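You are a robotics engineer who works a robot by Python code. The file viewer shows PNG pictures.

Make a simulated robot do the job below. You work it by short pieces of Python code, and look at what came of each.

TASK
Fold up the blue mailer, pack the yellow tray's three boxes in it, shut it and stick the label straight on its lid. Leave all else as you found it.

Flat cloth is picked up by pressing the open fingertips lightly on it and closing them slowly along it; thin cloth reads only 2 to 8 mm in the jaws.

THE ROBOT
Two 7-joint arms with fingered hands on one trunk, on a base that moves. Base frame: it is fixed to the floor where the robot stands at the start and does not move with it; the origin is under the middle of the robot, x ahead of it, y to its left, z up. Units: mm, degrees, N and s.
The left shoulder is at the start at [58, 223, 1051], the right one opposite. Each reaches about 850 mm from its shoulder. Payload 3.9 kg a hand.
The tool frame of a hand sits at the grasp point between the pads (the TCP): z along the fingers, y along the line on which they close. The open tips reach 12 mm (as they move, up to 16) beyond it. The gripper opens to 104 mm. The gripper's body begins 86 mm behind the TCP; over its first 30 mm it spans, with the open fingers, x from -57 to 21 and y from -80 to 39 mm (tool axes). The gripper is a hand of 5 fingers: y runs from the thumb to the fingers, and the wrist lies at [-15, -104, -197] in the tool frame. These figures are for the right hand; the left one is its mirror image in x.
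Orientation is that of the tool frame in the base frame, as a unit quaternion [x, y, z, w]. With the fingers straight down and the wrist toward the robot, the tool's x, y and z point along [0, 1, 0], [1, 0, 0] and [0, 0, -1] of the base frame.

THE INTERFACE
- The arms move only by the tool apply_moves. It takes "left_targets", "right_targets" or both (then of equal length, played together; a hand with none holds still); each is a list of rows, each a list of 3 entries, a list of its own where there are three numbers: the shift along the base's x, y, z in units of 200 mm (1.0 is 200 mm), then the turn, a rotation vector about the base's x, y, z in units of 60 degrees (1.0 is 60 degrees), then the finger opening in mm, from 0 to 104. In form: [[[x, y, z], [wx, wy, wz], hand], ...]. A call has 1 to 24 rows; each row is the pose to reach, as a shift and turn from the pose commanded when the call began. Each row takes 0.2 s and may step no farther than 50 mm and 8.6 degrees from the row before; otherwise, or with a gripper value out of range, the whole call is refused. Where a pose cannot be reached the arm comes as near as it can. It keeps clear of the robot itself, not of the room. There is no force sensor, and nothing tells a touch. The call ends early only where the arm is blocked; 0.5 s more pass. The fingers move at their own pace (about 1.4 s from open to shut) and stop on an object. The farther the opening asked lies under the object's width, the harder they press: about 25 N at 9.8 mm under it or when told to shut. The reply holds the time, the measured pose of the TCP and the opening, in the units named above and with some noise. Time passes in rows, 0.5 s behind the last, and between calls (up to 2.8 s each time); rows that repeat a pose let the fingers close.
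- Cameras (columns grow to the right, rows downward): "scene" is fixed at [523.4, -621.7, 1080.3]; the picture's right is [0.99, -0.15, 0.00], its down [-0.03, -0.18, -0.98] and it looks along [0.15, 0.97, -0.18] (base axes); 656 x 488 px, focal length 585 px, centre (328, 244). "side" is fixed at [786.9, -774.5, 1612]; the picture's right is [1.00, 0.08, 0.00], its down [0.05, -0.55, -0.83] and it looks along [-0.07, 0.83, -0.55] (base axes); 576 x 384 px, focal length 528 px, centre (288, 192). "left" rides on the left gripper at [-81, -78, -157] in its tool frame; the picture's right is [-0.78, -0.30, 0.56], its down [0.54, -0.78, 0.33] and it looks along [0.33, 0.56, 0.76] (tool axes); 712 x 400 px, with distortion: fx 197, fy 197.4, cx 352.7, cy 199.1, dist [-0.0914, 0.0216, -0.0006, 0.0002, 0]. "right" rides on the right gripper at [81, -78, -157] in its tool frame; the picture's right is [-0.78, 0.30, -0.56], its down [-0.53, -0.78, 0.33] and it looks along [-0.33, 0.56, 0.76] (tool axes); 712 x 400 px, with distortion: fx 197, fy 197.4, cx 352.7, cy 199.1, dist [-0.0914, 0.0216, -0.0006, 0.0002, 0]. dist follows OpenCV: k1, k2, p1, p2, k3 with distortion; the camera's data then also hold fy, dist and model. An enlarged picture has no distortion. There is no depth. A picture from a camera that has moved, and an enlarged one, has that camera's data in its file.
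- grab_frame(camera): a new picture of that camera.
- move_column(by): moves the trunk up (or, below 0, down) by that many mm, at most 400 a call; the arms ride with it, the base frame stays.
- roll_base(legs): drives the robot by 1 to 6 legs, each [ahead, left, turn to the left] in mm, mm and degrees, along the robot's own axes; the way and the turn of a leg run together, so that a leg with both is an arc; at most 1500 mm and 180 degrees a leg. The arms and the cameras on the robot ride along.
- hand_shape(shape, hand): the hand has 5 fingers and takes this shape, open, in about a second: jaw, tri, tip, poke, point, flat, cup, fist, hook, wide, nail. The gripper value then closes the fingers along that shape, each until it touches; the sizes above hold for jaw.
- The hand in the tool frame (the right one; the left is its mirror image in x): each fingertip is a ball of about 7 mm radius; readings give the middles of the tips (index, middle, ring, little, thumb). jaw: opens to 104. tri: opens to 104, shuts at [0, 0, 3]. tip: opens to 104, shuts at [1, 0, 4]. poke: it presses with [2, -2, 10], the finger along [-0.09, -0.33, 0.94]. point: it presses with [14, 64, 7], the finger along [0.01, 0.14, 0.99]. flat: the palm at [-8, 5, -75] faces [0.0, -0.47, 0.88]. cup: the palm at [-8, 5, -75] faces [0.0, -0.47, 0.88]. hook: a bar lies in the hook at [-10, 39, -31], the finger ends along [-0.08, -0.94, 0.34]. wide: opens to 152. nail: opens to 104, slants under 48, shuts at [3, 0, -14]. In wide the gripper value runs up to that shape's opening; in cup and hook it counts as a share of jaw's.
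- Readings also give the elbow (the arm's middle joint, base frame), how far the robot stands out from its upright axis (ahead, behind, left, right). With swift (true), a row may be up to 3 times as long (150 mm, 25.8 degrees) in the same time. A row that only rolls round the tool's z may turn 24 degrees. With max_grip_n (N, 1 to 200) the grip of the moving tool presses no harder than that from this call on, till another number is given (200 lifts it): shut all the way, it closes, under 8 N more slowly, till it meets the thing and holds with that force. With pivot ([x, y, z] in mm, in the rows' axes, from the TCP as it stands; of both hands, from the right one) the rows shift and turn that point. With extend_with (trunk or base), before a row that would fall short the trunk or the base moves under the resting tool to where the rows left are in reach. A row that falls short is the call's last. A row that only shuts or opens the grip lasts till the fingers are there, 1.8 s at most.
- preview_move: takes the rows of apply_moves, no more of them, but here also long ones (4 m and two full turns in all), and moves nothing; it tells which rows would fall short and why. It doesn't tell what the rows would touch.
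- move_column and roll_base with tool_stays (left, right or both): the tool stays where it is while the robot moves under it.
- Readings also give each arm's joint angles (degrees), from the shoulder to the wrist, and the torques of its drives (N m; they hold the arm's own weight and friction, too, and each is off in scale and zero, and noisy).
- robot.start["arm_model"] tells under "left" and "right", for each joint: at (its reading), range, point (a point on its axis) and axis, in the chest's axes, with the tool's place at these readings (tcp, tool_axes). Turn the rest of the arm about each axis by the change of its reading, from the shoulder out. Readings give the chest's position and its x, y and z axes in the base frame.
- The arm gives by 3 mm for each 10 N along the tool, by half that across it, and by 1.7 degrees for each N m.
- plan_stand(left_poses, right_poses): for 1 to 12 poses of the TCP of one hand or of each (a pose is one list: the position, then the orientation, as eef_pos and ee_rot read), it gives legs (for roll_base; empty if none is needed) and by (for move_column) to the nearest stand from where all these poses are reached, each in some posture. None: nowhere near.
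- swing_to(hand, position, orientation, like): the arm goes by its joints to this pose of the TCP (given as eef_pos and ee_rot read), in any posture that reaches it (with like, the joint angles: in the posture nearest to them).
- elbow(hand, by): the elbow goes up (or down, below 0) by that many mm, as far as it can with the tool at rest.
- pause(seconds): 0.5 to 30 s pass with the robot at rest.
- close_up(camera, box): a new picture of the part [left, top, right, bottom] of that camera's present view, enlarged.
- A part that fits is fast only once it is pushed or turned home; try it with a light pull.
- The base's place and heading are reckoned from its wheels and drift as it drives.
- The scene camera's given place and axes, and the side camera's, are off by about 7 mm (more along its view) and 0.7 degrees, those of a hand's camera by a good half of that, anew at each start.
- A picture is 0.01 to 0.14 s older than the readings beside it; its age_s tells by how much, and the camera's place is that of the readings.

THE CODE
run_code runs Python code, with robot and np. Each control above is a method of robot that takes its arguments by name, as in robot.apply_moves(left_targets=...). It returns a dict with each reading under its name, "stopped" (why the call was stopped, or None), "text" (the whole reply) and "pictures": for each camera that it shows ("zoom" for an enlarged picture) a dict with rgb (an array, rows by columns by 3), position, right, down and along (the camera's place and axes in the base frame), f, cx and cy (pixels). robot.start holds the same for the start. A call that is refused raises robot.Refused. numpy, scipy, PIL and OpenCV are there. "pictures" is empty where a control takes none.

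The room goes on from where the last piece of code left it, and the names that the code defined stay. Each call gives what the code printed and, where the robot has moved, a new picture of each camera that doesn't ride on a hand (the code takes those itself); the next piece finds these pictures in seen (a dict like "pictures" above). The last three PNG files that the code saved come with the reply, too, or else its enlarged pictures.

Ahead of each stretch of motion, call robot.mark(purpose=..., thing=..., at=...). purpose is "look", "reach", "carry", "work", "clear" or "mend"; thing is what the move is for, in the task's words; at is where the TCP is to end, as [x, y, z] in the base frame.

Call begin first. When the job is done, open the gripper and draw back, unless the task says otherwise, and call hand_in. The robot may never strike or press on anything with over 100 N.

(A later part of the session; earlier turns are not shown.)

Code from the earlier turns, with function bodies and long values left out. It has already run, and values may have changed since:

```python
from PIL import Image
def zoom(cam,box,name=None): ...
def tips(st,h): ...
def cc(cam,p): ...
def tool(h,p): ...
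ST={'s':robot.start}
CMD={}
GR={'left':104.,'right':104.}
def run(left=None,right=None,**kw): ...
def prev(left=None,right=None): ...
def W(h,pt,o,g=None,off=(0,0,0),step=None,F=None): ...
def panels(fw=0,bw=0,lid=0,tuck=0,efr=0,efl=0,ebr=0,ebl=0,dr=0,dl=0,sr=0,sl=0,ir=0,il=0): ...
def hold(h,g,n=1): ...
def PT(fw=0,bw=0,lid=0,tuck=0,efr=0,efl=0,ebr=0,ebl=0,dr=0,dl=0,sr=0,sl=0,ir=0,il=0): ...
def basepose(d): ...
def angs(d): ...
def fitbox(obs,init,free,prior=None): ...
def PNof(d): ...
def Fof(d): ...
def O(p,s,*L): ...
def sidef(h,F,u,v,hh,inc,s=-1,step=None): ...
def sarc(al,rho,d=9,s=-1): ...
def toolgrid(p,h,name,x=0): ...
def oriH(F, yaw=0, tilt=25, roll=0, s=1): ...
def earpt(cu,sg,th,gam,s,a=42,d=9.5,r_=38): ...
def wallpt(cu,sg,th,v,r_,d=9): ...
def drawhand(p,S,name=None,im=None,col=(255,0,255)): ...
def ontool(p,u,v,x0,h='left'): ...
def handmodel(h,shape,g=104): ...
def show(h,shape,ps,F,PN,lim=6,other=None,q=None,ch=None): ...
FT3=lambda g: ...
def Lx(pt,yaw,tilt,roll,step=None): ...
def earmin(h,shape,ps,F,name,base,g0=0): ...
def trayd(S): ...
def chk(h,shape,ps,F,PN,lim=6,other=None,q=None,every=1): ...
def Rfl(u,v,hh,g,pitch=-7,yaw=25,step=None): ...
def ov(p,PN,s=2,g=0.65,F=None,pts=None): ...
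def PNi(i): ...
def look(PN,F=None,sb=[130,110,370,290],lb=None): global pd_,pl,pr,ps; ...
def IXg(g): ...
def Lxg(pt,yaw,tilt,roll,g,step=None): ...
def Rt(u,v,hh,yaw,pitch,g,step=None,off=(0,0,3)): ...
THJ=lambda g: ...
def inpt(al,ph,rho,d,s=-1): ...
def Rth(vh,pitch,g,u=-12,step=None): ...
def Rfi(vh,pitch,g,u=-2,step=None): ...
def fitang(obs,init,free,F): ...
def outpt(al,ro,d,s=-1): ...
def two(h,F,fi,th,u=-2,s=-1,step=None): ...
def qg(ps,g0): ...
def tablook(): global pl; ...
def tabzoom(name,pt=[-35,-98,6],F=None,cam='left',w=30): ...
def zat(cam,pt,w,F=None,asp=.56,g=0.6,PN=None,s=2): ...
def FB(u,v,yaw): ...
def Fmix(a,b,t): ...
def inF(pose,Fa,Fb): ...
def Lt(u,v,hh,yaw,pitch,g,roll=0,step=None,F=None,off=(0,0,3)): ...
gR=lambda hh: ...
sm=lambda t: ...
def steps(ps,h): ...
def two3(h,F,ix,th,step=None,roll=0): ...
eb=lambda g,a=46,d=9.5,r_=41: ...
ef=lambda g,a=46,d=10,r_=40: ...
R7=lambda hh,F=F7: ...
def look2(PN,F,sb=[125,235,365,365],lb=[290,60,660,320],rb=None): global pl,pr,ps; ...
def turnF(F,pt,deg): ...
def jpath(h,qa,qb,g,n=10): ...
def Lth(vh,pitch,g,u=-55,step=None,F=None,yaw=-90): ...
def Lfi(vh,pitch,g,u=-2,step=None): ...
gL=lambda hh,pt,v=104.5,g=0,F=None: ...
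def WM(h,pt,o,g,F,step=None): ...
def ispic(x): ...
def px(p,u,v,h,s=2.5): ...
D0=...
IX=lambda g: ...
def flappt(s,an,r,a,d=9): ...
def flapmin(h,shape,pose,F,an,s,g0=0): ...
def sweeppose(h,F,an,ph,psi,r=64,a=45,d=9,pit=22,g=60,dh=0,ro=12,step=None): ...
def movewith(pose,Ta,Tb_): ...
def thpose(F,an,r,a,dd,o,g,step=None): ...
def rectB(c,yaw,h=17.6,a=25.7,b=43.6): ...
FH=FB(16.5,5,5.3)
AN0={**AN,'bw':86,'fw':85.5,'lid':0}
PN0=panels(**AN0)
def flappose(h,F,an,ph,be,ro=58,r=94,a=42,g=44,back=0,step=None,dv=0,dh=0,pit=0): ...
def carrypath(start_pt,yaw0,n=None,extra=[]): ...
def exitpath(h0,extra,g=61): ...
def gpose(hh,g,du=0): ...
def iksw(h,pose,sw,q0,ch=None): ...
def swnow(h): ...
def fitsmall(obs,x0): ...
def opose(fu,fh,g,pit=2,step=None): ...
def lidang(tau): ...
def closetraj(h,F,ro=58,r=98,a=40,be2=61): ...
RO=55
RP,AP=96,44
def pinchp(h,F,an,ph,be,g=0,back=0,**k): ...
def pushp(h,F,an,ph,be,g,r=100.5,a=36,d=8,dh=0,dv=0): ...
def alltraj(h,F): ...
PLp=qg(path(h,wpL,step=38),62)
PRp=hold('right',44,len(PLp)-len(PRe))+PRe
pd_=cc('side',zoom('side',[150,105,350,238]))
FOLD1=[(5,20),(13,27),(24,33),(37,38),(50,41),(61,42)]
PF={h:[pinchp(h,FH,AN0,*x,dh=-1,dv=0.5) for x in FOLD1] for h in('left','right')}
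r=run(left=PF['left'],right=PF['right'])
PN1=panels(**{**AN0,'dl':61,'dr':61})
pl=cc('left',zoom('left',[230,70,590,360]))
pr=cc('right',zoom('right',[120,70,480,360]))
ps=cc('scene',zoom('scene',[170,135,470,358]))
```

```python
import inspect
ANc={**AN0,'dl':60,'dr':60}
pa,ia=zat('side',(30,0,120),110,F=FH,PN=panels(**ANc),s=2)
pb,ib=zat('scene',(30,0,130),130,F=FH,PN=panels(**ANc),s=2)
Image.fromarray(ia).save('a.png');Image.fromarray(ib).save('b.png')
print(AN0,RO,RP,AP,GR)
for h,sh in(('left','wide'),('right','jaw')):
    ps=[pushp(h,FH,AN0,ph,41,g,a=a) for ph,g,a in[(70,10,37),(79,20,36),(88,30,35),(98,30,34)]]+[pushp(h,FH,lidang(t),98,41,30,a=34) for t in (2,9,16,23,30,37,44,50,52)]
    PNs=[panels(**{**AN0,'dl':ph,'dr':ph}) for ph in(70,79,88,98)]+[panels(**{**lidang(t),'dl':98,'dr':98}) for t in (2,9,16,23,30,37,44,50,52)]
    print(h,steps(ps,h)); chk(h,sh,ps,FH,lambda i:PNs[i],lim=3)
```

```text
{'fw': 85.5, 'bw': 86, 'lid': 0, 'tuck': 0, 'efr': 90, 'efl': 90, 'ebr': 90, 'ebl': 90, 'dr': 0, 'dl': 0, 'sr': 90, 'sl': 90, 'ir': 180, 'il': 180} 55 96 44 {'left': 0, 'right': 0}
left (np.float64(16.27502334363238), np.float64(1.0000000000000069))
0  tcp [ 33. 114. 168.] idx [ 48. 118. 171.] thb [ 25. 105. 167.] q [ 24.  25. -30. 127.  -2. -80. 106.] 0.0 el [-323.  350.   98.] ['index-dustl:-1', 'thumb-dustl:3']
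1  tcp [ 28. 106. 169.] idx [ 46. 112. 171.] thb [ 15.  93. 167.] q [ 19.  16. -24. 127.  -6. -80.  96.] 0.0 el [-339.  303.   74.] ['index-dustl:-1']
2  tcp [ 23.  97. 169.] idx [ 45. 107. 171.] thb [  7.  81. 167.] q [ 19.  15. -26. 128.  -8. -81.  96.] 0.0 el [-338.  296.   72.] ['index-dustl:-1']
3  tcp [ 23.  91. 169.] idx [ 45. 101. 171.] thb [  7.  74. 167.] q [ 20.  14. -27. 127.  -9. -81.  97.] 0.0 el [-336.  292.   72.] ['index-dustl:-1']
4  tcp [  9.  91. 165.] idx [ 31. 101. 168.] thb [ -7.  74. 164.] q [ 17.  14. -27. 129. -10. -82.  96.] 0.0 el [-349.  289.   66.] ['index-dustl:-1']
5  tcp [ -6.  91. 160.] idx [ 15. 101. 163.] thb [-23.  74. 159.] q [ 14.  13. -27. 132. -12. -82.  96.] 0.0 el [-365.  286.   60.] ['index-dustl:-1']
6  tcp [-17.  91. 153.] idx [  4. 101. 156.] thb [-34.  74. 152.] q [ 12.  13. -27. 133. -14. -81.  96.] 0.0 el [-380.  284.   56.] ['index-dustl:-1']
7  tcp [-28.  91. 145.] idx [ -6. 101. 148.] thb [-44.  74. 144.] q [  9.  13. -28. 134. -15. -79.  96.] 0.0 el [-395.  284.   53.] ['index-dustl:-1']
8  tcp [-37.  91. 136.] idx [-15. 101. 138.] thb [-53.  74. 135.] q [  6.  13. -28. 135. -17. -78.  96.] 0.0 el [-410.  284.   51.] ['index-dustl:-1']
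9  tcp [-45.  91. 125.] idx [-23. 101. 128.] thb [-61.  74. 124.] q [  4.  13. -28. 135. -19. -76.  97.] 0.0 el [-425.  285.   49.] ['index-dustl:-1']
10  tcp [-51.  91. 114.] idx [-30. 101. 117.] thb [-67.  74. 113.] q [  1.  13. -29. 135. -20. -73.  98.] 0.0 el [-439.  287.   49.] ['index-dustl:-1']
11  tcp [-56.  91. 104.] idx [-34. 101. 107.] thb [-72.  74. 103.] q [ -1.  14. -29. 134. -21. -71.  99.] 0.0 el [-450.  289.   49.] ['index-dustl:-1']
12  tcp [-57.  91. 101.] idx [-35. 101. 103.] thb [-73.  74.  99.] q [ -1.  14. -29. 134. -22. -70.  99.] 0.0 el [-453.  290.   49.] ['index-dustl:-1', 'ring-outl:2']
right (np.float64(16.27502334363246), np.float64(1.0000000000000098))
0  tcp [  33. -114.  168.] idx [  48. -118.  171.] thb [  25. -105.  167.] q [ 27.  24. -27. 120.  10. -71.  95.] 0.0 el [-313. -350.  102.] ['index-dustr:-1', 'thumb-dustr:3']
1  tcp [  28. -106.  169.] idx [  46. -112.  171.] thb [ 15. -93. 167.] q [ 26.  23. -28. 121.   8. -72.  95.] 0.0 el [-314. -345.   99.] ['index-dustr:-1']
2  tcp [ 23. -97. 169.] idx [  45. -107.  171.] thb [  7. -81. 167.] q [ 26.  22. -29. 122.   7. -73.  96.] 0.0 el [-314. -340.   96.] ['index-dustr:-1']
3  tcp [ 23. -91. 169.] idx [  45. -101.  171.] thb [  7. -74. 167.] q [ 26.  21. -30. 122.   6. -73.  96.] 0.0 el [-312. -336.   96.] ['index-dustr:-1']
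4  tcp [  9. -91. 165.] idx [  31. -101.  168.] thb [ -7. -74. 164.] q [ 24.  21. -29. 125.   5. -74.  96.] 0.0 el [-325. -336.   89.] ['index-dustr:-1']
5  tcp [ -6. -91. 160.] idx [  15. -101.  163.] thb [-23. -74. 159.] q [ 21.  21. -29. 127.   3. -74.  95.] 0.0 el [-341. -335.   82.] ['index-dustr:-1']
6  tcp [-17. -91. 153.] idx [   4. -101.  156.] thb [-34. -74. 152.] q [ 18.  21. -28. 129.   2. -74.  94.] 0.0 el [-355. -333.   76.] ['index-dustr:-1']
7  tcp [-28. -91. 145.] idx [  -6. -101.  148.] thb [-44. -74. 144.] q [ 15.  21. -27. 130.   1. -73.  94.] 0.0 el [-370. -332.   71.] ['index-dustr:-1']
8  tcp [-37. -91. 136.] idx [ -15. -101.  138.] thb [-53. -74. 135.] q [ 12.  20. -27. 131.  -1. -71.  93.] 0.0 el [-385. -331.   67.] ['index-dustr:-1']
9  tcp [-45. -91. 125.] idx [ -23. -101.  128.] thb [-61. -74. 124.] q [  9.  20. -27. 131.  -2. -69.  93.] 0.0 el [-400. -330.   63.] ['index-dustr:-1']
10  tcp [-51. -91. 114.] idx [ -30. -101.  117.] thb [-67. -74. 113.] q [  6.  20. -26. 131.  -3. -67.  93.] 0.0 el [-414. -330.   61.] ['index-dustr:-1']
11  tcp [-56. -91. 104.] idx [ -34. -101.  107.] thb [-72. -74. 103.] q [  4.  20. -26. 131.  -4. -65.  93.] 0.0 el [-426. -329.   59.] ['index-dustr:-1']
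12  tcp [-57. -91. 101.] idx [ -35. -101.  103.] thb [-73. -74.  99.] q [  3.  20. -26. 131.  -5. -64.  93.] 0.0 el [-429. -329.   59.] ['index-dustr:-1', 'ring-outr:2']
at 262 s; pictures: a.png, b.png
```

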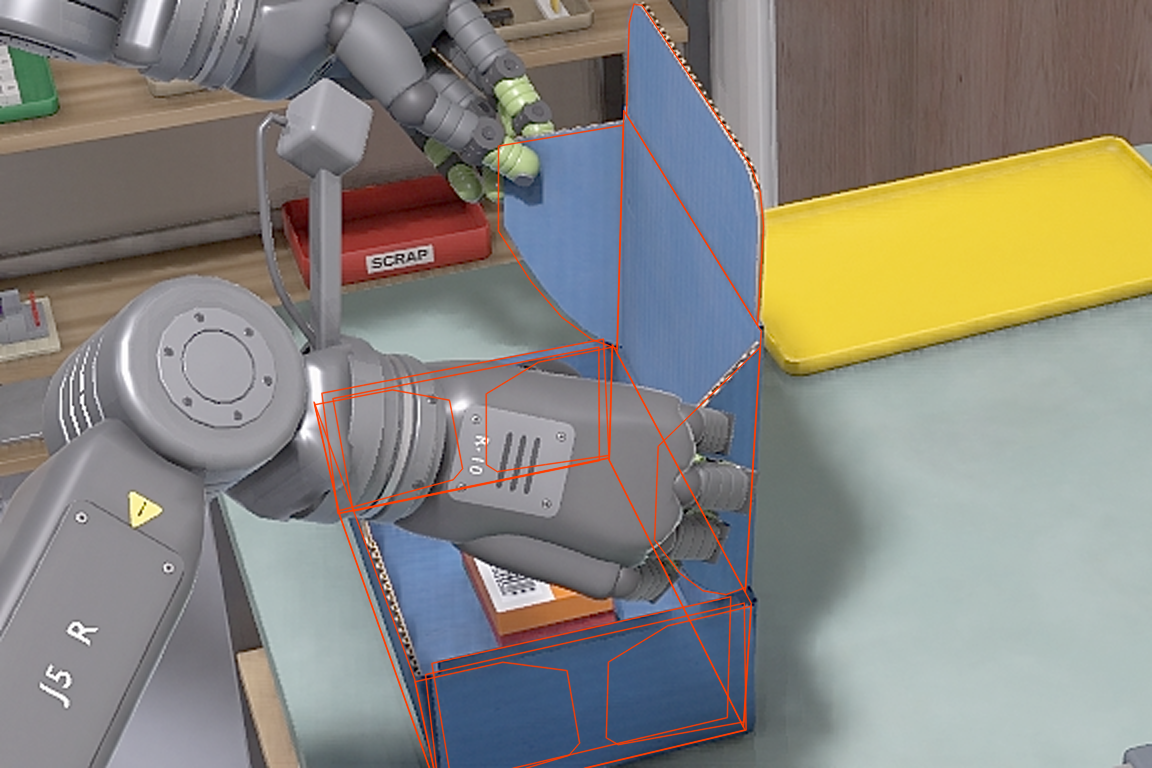

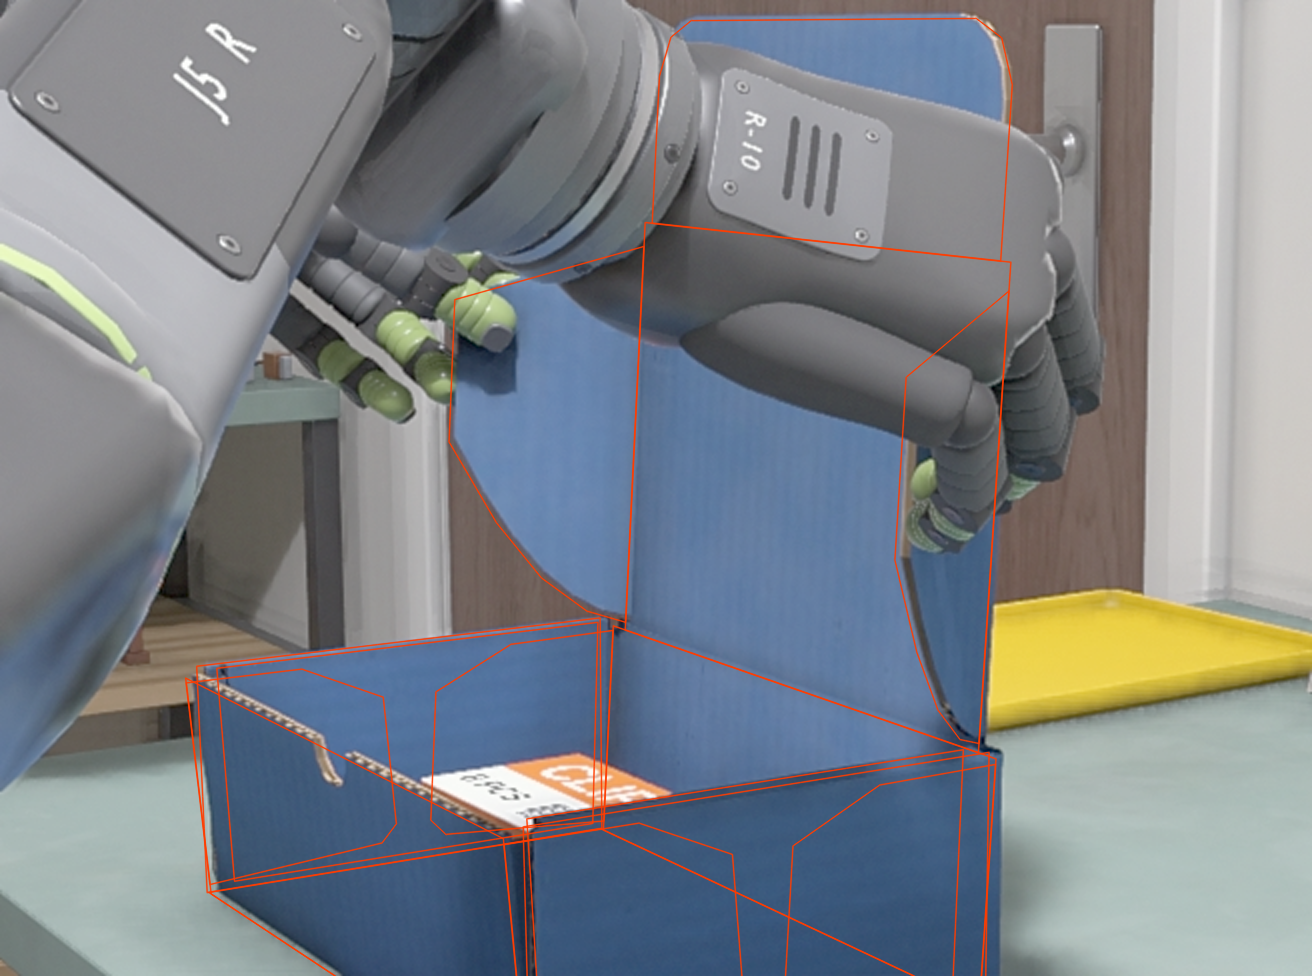

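```python
seq=[(68,8,39),(76,17,37),(84,26,35.5),(91,30,34.5),(97,30,34)]
L=[pushp('left',FH,AN0,ph,41,g,a=a,dv=1.5,dh=-1) for ph,g,a in seq]
R=[pushp('right',FH,AN0,ph,41,g,a=a,dv=2.5,dh=-1) for ph,g,a in seq]
robot.mark(purpose='work',thing='blue mailer dust flaps',at=R[-1][0].tolist())
r=run(L,R,max_grip_n=25)
for h in('left','right'): print(h,FH.l(tips(r,h)).round(1))
ANc={**AN0,'dl':95,'dr':95}
pa,ia=zat('side',(30,0,120),110,F=FH,PN=panels(**ANc),s=2)
pb,ib=zat('scene',(30,0,130),130,F=FH,PN=panels(**ANc),s=2)
Image.fromarray(ia).save('a.png');Image.fromarray(ib).save('b.png')
```

```text
rows 5
left tcp [ 31.3  97.8 167.3] err [ 0.1  1.1 -0.3] rot [0.1 0.  0.5] grip 35.6 q [40, 36, -53, 127, -1, -84, 128] elb [-275.  401.  161.]
right tcp [ 46.5 -83.  170.1] err [-1.3 -1.6  2.5] rot [ 0.1 -0.4 -0.4] grip 36.2 q [40, 36, -49, 122, 8, -71, 118] elb [-277. -406.  165.]
left [[ 48.9 105.3 170.7]
 [ 38.  107.6 156.7]
 [ 30.  117.1 145. ]
 [ 18.8 133.7 140.3]
 [  7.5  74.3 165.8]]
right [[  46.7 -104.5  173.1]
 [  36.4 -107.2  159.9]
 [  28.2 -115.9  147.6]
 [  18.3 -131.4  142.4]
 [   4.4  -72.6  169.1]]
at 265 s; pictures: scene, side, a.png, b.png
```

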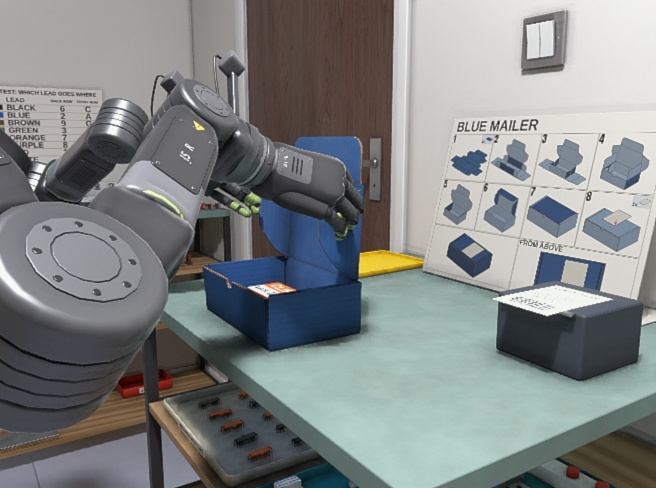

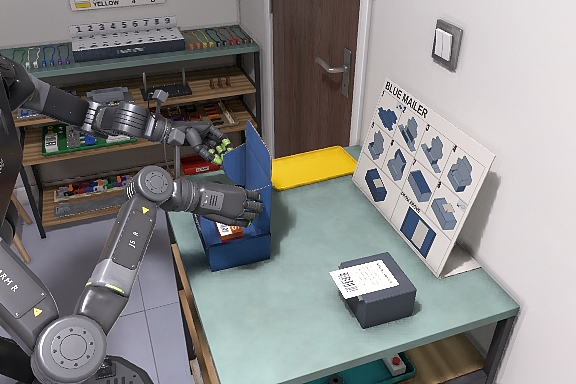

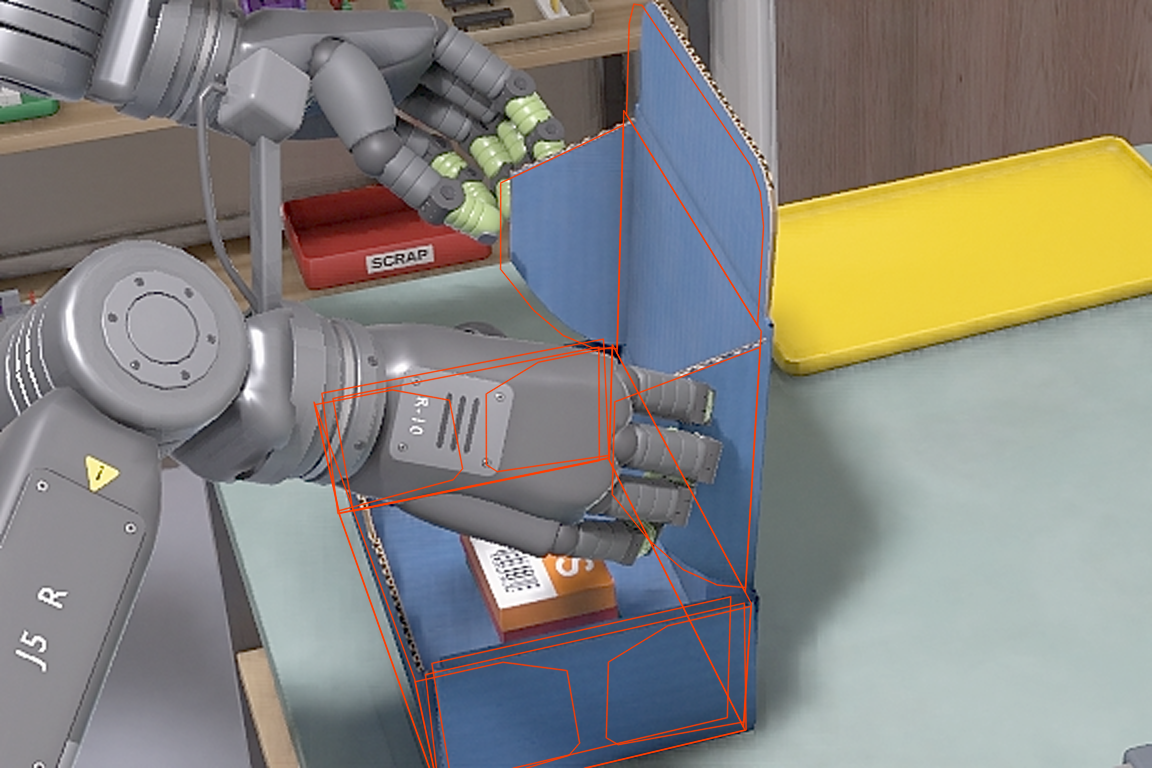

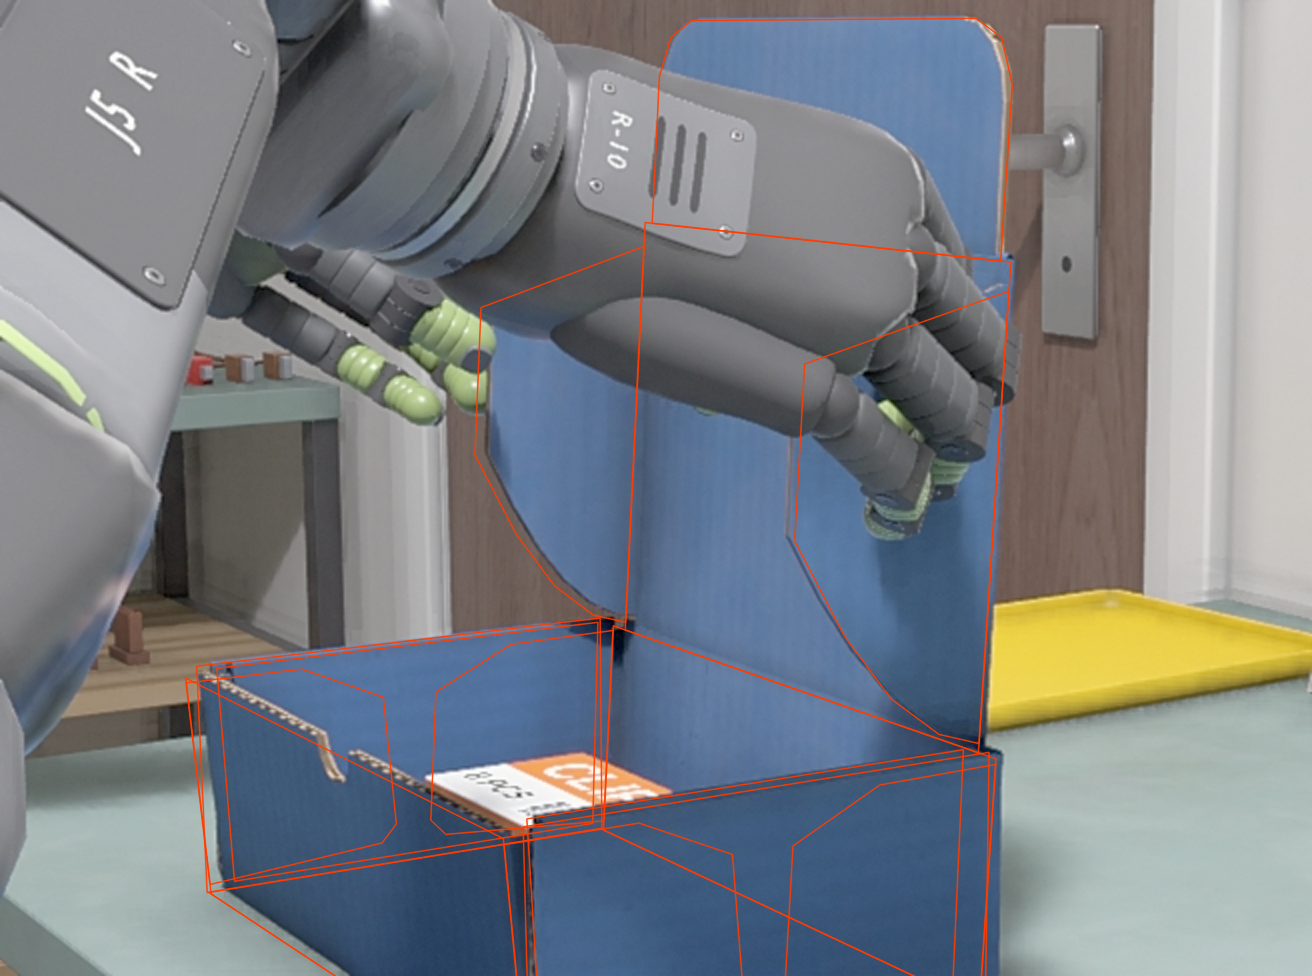

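```python
print(D0); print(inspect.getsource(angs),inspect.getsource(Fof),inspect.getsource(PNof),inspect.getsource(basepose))
pa2,ia=zat('side',(40,95,130),45,F=FH,PN=panels(**ANc),s=2)
pb2,ib=zat('scene',(10,-20,70),100,F=FH,PN={},s=2)
pl=cc('left',robot.grab_frame(camera='left')['pictures']['left']); pr=cc('right',robot.grab_frame(camera='right')['pictures']['right'])
Image.fromarray(ia).save('a.png');Image.fromarray(ib).save('b.png')
Image.fromarray(np.vstack([ov(pl,panels(**ANc),s=2,F=FH),ov(pr,panels(**ANc),s=2,F=FH)])).save('c.png')
```

```text
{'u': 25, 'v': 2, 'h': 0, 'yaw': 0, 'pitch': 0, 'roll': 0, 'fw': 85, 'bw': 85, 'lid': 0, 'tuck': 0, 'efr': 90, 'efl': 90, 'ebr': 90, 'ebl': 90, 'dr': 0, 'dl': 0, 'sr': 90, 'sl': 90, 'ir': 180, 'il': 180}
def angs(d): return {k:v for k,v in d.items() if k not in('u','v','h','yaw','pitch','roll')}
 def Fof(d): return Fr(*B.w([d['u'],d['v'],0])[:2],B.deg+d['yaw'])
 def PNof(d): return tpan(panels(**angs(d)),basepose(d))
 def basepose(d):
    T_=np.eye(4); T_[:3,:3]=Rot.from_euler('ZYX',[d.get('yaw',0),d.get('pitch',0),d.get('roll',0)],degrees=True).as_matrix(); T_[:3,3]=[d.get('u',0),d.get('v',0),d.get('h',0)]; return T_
at 265 s; pictures: a.png, b.png, c.png
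```

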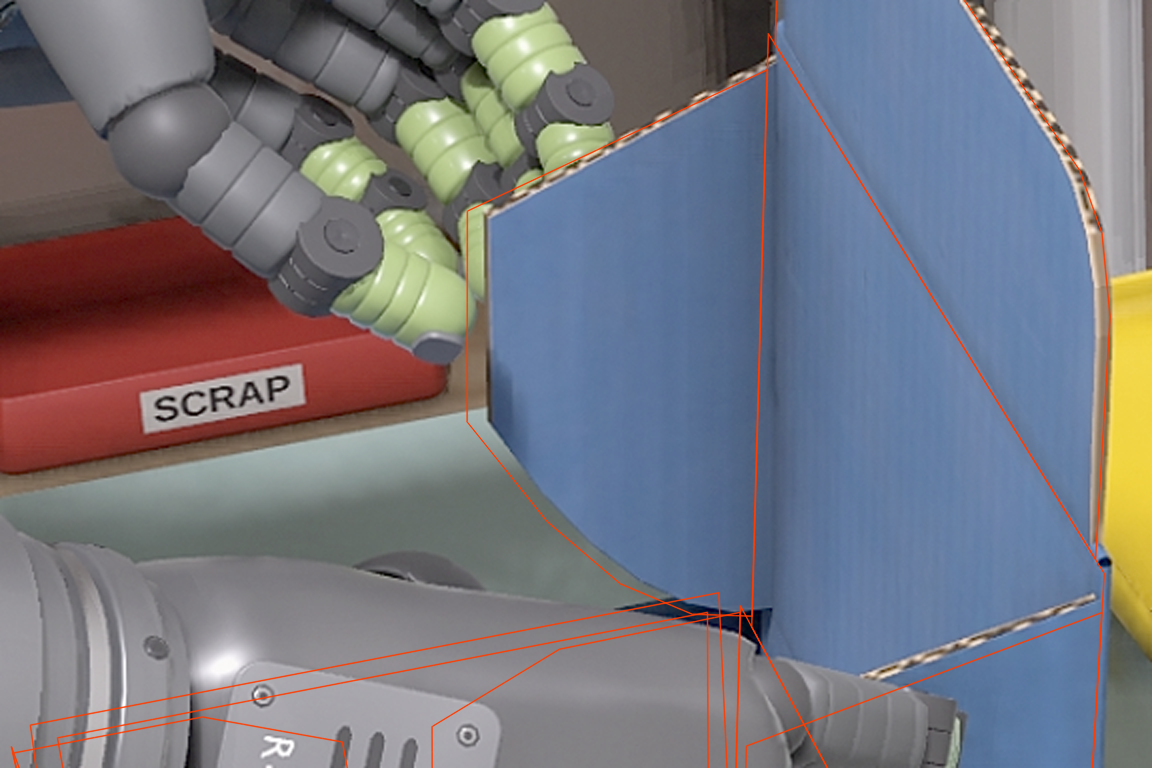

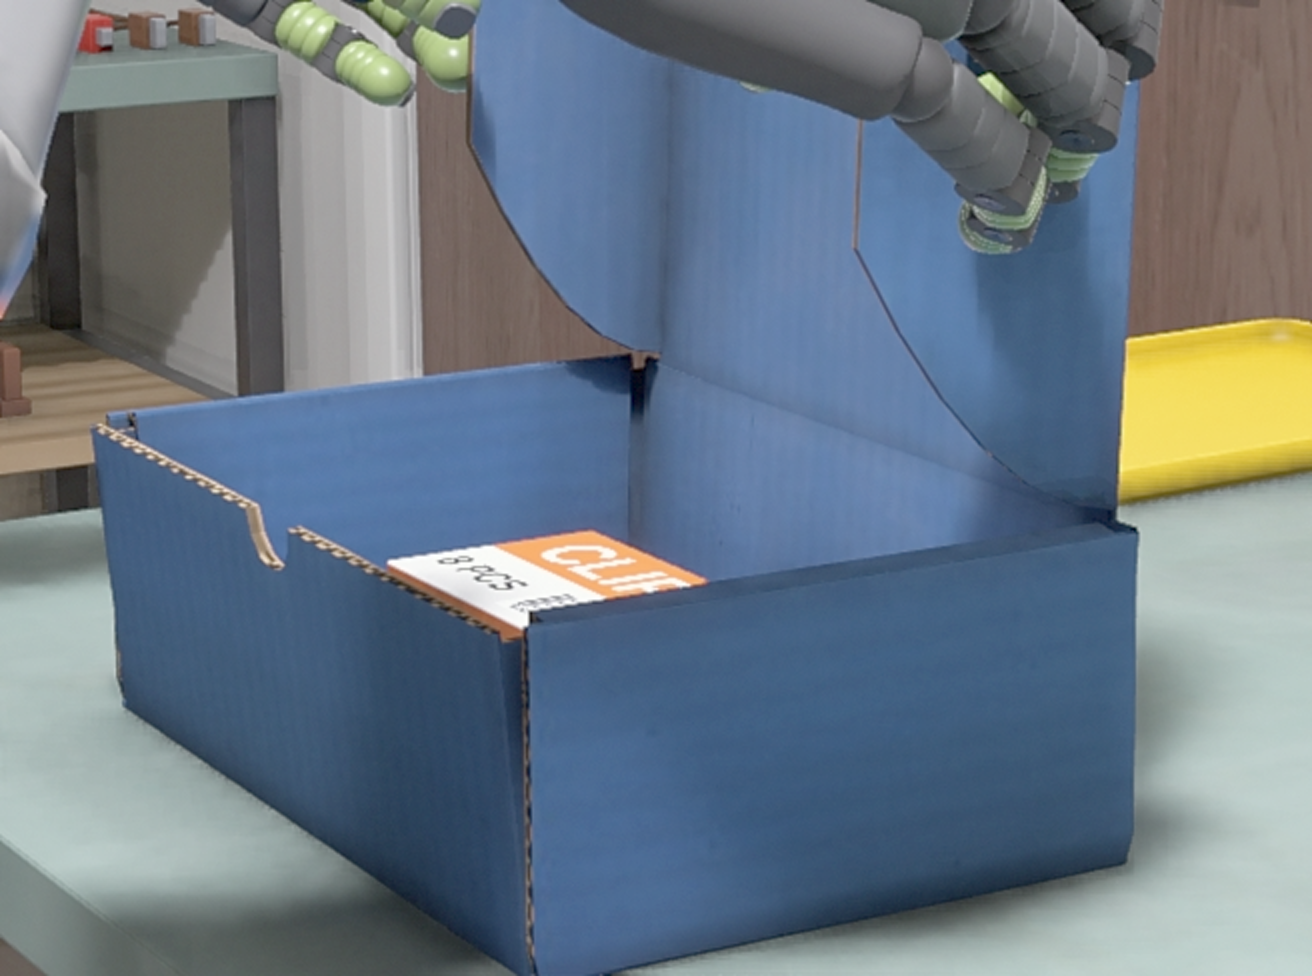

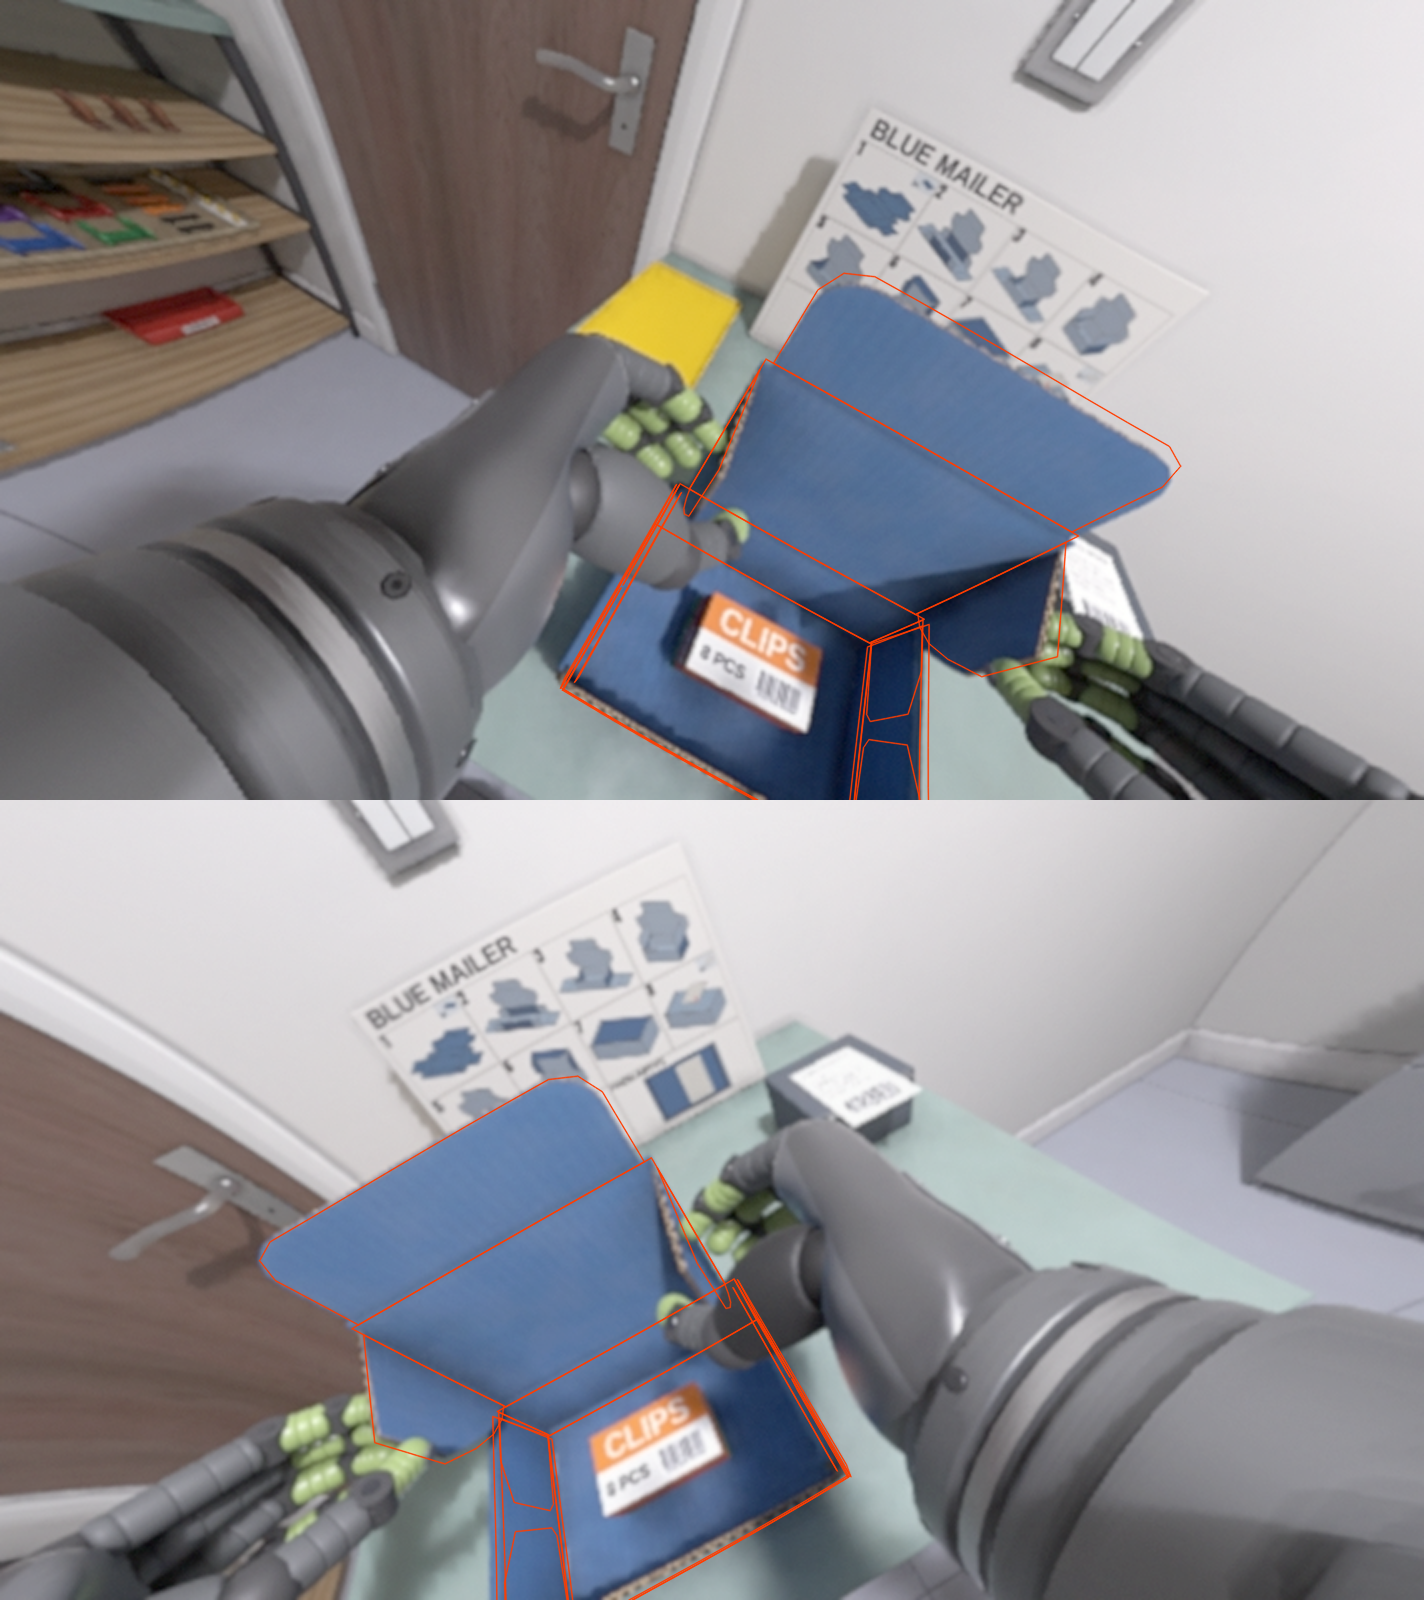

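```python
obs=O(pa2,2,(490,210,'dustl',(237,156,1.5)),(488,422,'dustl',(192,156,1.5)),(776,60,'dustl',(257,97.5,1.5)),(1103,556,'lid',(264.5,-97.5,1.5)),(1095,598,'dustr',(257,-97.5,1.5)))+\
O(pb2,2,(470,143,'dustl',(192,156,1.5)),(855,247,'dustr',(192,-156,1.5)),(95,428,'front',(-134.5,105.5,1.5)),(508,638,'front',(-134.5,-105.5,1.5)),(123,705,'floor',(-67,105.5,0)),(1128,862,'floor',(67.5,-108.5,0)),(1137,532,'outr',(68,-177.5,0.5)))+\
O(pa,2,(753,730,'floor',(67.5,-108.5,0)),(757,597,'outr',(68,-177.5,0.5)),(428,672,'front',(-134.5,-105.5,1.5)))+\
O(pr,2,(375,1438-800,'dustl',(237,156,1.5)),(683,1258-800,'dustr',(237,-156,1.5)))
d=fitbox(obs,{**D0,'u':17,'v':5,'yaw':5,'dl':95,'dr':95,'fw':85.5,'bw':86},['u','v','yaw','bw','lid','fw','dl','dr'])
```

```text
{'u': 21.4, 'v': 8.4, 'yaw': 5.1, 'bw': 88.3, 'lid': -2.1, 'fw': 86.1, 'dl': 98.9, 'dr': 98.3} res [1.2 0.9 0.2 1.2 1.8 1.  1.3 0.7 1.1 1.9 0.3 1.7 1.6 1.8 1.4 1.7 3.4]
at 265 s; pictures: none, as the robot has not moved
```

```python
FI=FB(20.5,6,5.2); ANi={**AN0,'bw':88,'lid':-2,'fw':86}
def lidI(t):
    bw=float(np.clip(88+(t+4)*0.35,88,92)); return {**ANi,'bw':bw,'lid':t-(bw-90)}
loc={}
for h in('left','right'):
    ix=FI.l(CMD[h][0]+CMD[h][1]@tool(h,IX(30))); loc[h]=np.linalg.inv(PT(**ANi)['lid'])@np.r_[ix,1]; print(h,ix,loc[h],FI.l(tips(ST['s'],h))[0])
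def carry(h,t,dh=0,dv=0,g=30):
    s=1 if h=='left' else -1
    p=(PT(**lidI(t))['lid']@loc[h])[:3]+[0,s*dv,dh]
    return W(h,p,CMD[h][1],g,IX(30),F=FI)
TT=[1,7,14,21,28,35,41,46,50]
dhs=[-1,-1.5,-2,-2,-2,-2,-1.5,-1,0]
L=[carry('left',t,dh) for t,dh in zip(TT,dhs)];R=[carry('right',t,dh) for t,dh in zip(TT,dhs)]
for h,sh,ps in(('left','wide',L),('right','jaw',R)):
    print(h,steps(ps,h)); chk(h,sh,[(p[0],p[1],35) for p in ps],FI,lambda i:panels(**{**lidI(TT[i]),'dl':95,'dr':95}),lim=5,every=2)
prev(L,R)
```

```text
left [ 39.8  99.2 170.5] [233.7  99.2  38.    1. ] [ 44.7 104.7 170.7]
right [ 40.2 -99.4 170.5] [233.8 -99.4  37.7   1. ] [  42.8 -105.1  173.1]
left (np.float64(13.555408626039211), np.float64(0.0))
0  tcp [  8.  89. 164.] idx [ 31. 101. 166.] thb [-10.  71. 163.] q [ 22.  21. -33. 128.  -8. -82. 105.] 0.0 el [-331.  325.   85.] ['index-dustl:-3']
2  tcp [-16.  89. 152.] idx [  8. 101. 154.] thb [-34.  71. 150.] q [ 12.  13. -27. 132. -13. -80.  96.] 0.0 el [-377.  286.   59.] ['index-dustl:-2']
4  tcp [-35.  89. 135.] idx [-12. 101. 137.] thb [-53.  71. 133.] q [  7.  13. -28. 133. -17. -77.  97.] 0.0 el [-406.  285.   53.] ['index-dustl:-2']
6  tcp [-49.  89. 115.] idx [-26. 101. 118.] thb [-67.  71. 114.] q [  2.  13. -29. 134. -19. -73.  98.] 0.0 el [-432.  287.   50.] ['index-dustl:-2']
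8  tcp [-56.  89. 102.] idx [-32. 101. 105.] thb [-74.  71. 101.] q [ -0.  14. -29. 133. -21. -71.  99.] 0.0 el [-447.  290.   50.] ['index-dustl:-2', 'ring-outl:3']
right (np.float64(13.546688448004105), np.float64(0.0))
0  tcp [  8. -90. 164.] idx [  32. -101.  166.] thb [-10. -72. 163.] q [ 26.  24. -33. 123.   5. -73. 100.] 0.0 el [-317. -350.  101.] ['index-dustr:-2']
2  tcp [-15. -90. 152.] idx [   8. -101.  154.] thb [-34. -72. 150.] q [ 18.  21. -28. 127.   2. -73.  95.] 0.0 el [-352. -331.   78.] ['index-dustr:-2']
4  tcp [-35. -90. 135.] idx [ -11. -101.  137.] thb [-53. -72. 134.] q [ 13.  20. -27. 129.  -1. -71.  93.] 0.0 el [-381. -329.   68.] ['index-dustr:-2']
6  tcp [-49. -90. 116.] idx [ -25. -101.  118.] thb [-67. -72. 115.] q [  8.  20. -27. 130.  -3. -67.  93.] 0.0 el [-408. -328.   62.] ['index-dustr:-2']
8  tcp [-56. -90. 102.] idx [ -32. -101.  105.] thb [-74. -72. 101.] q [  5.  20. -27. 130.  -4. -64.  93.] 0.0 el [-423. -328.   60.] ['index-dustr:-2', 'ring-outr:4']
rows 9 every row is in reach
left fingertips at the last pose, as now bent (base frame): [[498.0, 273.0, 924.0], [489.0, 277.0, 911.0], [478.0, 283.0, 900.0], [461.0, 293.0, 895.0], [476.0, 234.0, 920.0]]
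right fingertips at the last pose, as now bent (base frame): [[579.0, 92.0, 926.0], [577.0, 82.0, 913.0], [573.0, 70.0, 901.0], [571.0, 52.0, 896.0], [534.0, 101.0, 922.0]]
at 265 s; pictures: scene, side
```

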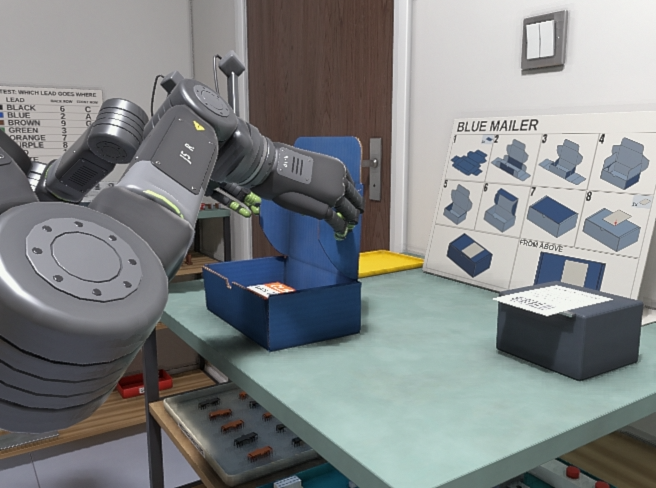

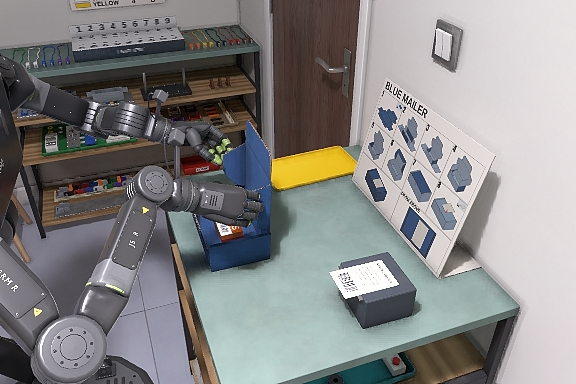

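```python
robot.mark(purpose='work',thing='blue mailer lid',at=R[-1][0].tolist())
Lc,Rc_=L,R
r=run(Lc[:4],Rc_[:4])
for h in('left','right'): print(h,FI.l(tips(r,h)).round(1))
ANc={**lidI(21),'dl':95,'dr':95}
pa,ia=zat('side',(10,0,100),110,F=FI,PN=panels(**ANc),s=2)
pb,ib=zat('scene',(10,0,110),130,F=FI,PN=panels(**ANc),s=2)
Image.fromarray(ia).save('a.png');Image.fromarray(ib).save('b.png')
```

```text
rows 4
left tcp [-14.   93.1 144.2] err [-0.6  0.5  0.6] rot [0.2 0.  0.4] grip 31.1 q [33, 37, -55, 133, -8, -87, 130] elb [-301.  404.  146.]
right tcp [  2.2 -88.1 144.7] err [-0.8 -2.6  0.9] rot [ 0.1 -0.2 -0.2] grip 32.3 q [33, 40, -50, 129, 2, -71, 122] elb [-311. -421.  153.]
left [[ -6.3  98.7 146.4]
 [-11.8 106.5 133.6]
 [-19.7 115.9 122. ]
 [-30.9 132.5 117.2]
 [-42.3  73.1 142.7]]
right [[  -6.1 -101.1  147.8]
 [ -12.  -108.8  134.5]
 [ -20.2 -117.4  122.2]
 [ -30.  -133.   117. ]
 [ -42.8  -74.4  142.7]]
at 266 s; pictures: scene, side, a.png, b.png
```

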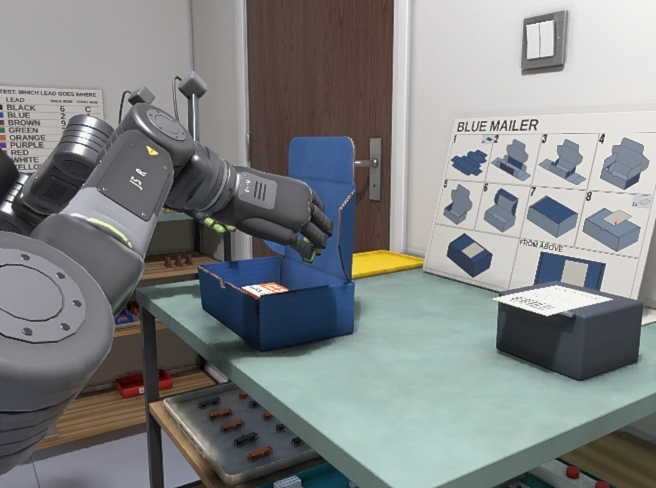

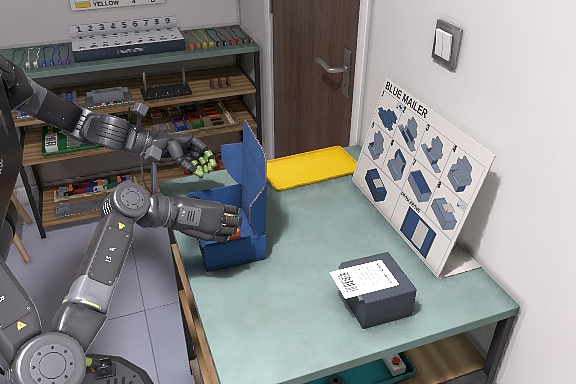

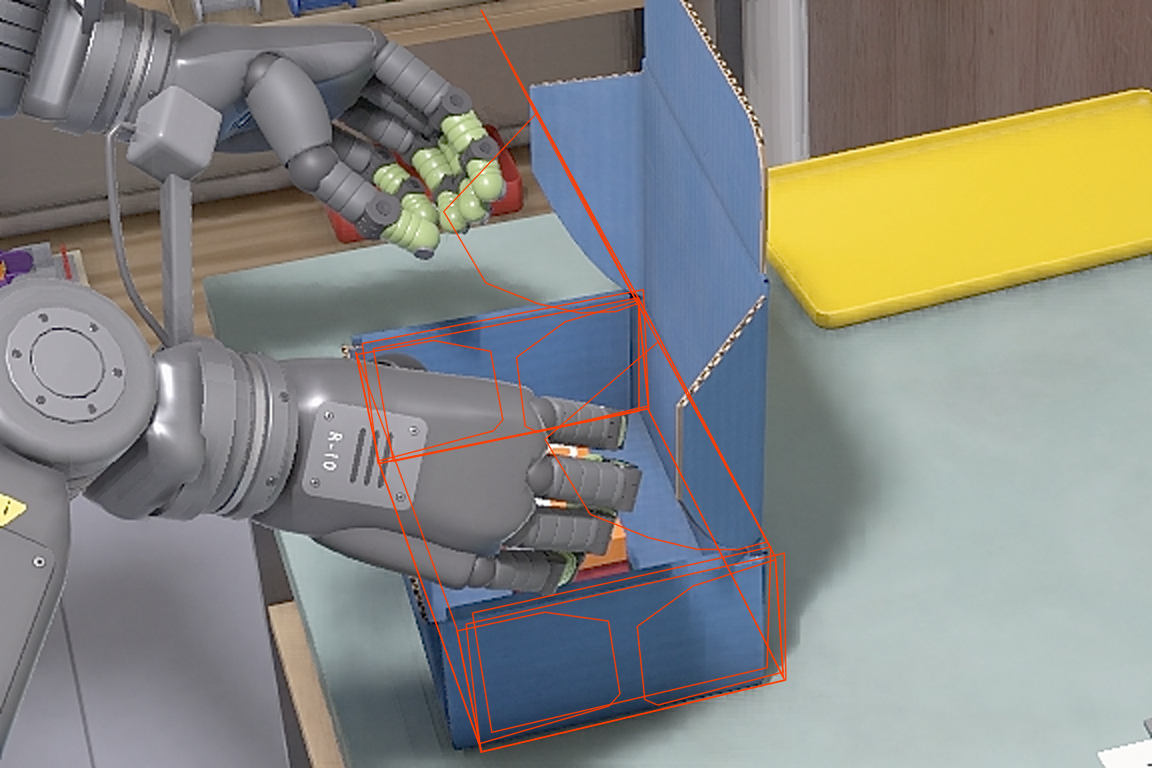

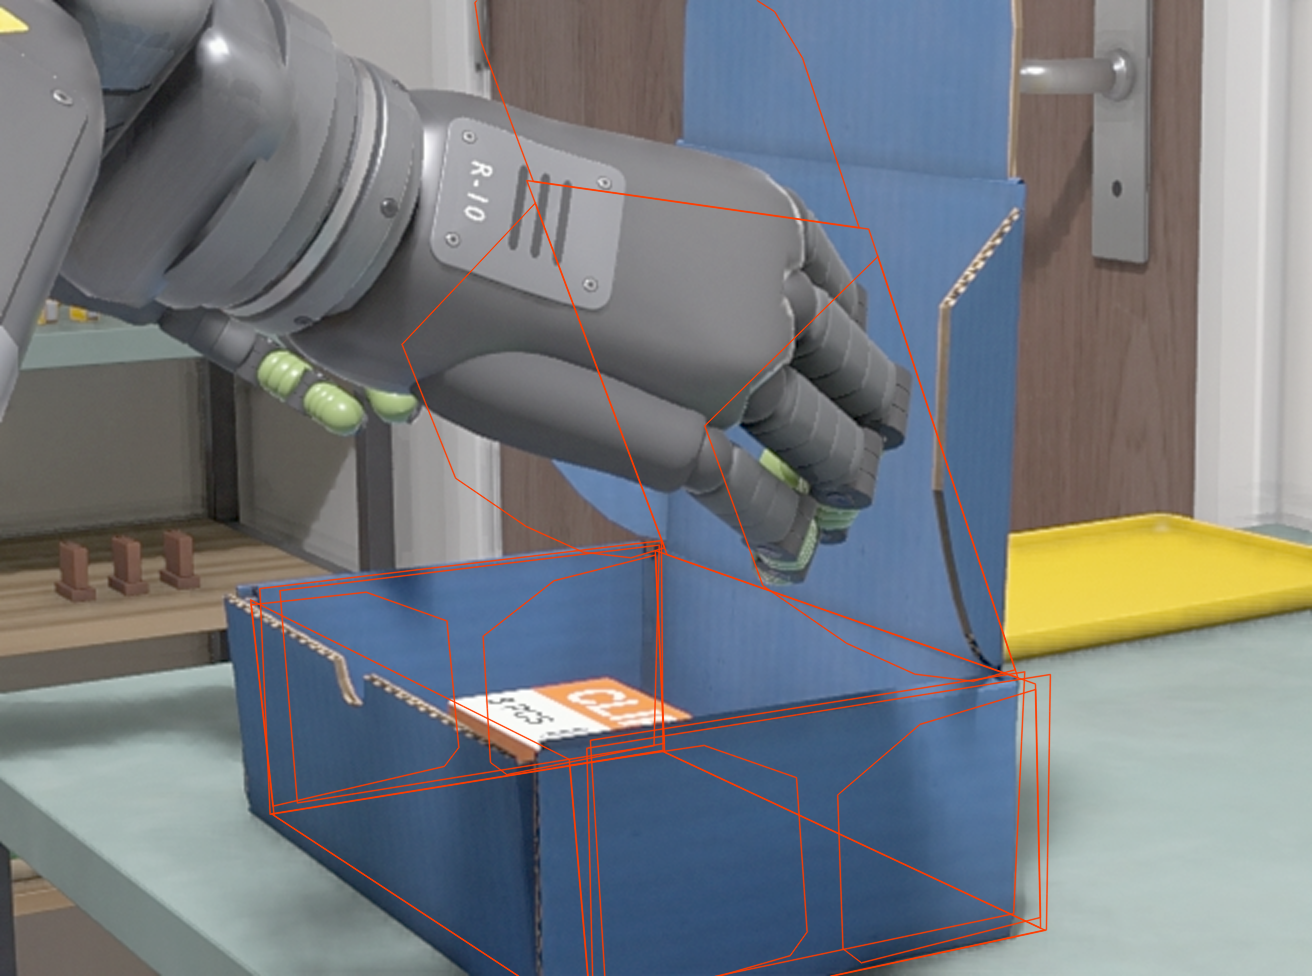

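```python
pa2,ia=zat('side',(55,-100,80),22,F=FI,PN={},s=2,g=0.5)
pb2,ib=zat('scene',(55,-100,80),35,F=FI,PN={},s=2,g=0.5)
pa3,ia3=zat('side',(55,100,80),22,F=FI,PN={},s=2,g=0.5)
pb3,ib3=zat('scene',(55,100,80),35,F=FI,PN={},s=2,g=0.5)
pl=cc('left',robot.grab_frame(camera='left')['pictures']['left']); pr=cc('right',robot.grab_frame(camera='right')['pictures']['right'])
Image.fromarray(np.vstack([ia,ia3])).save('a.png');Image.fromarray(np.vstack([ib,ib3])).save('b.png')
Image.fromarray(np.vstack([ov(pl,{},s=2,F=FI),ov(pr,{},s=2,F=FI)])).save('c.png')
```

```text
at 266 s; pictures: a.png, b.png, c.png
```

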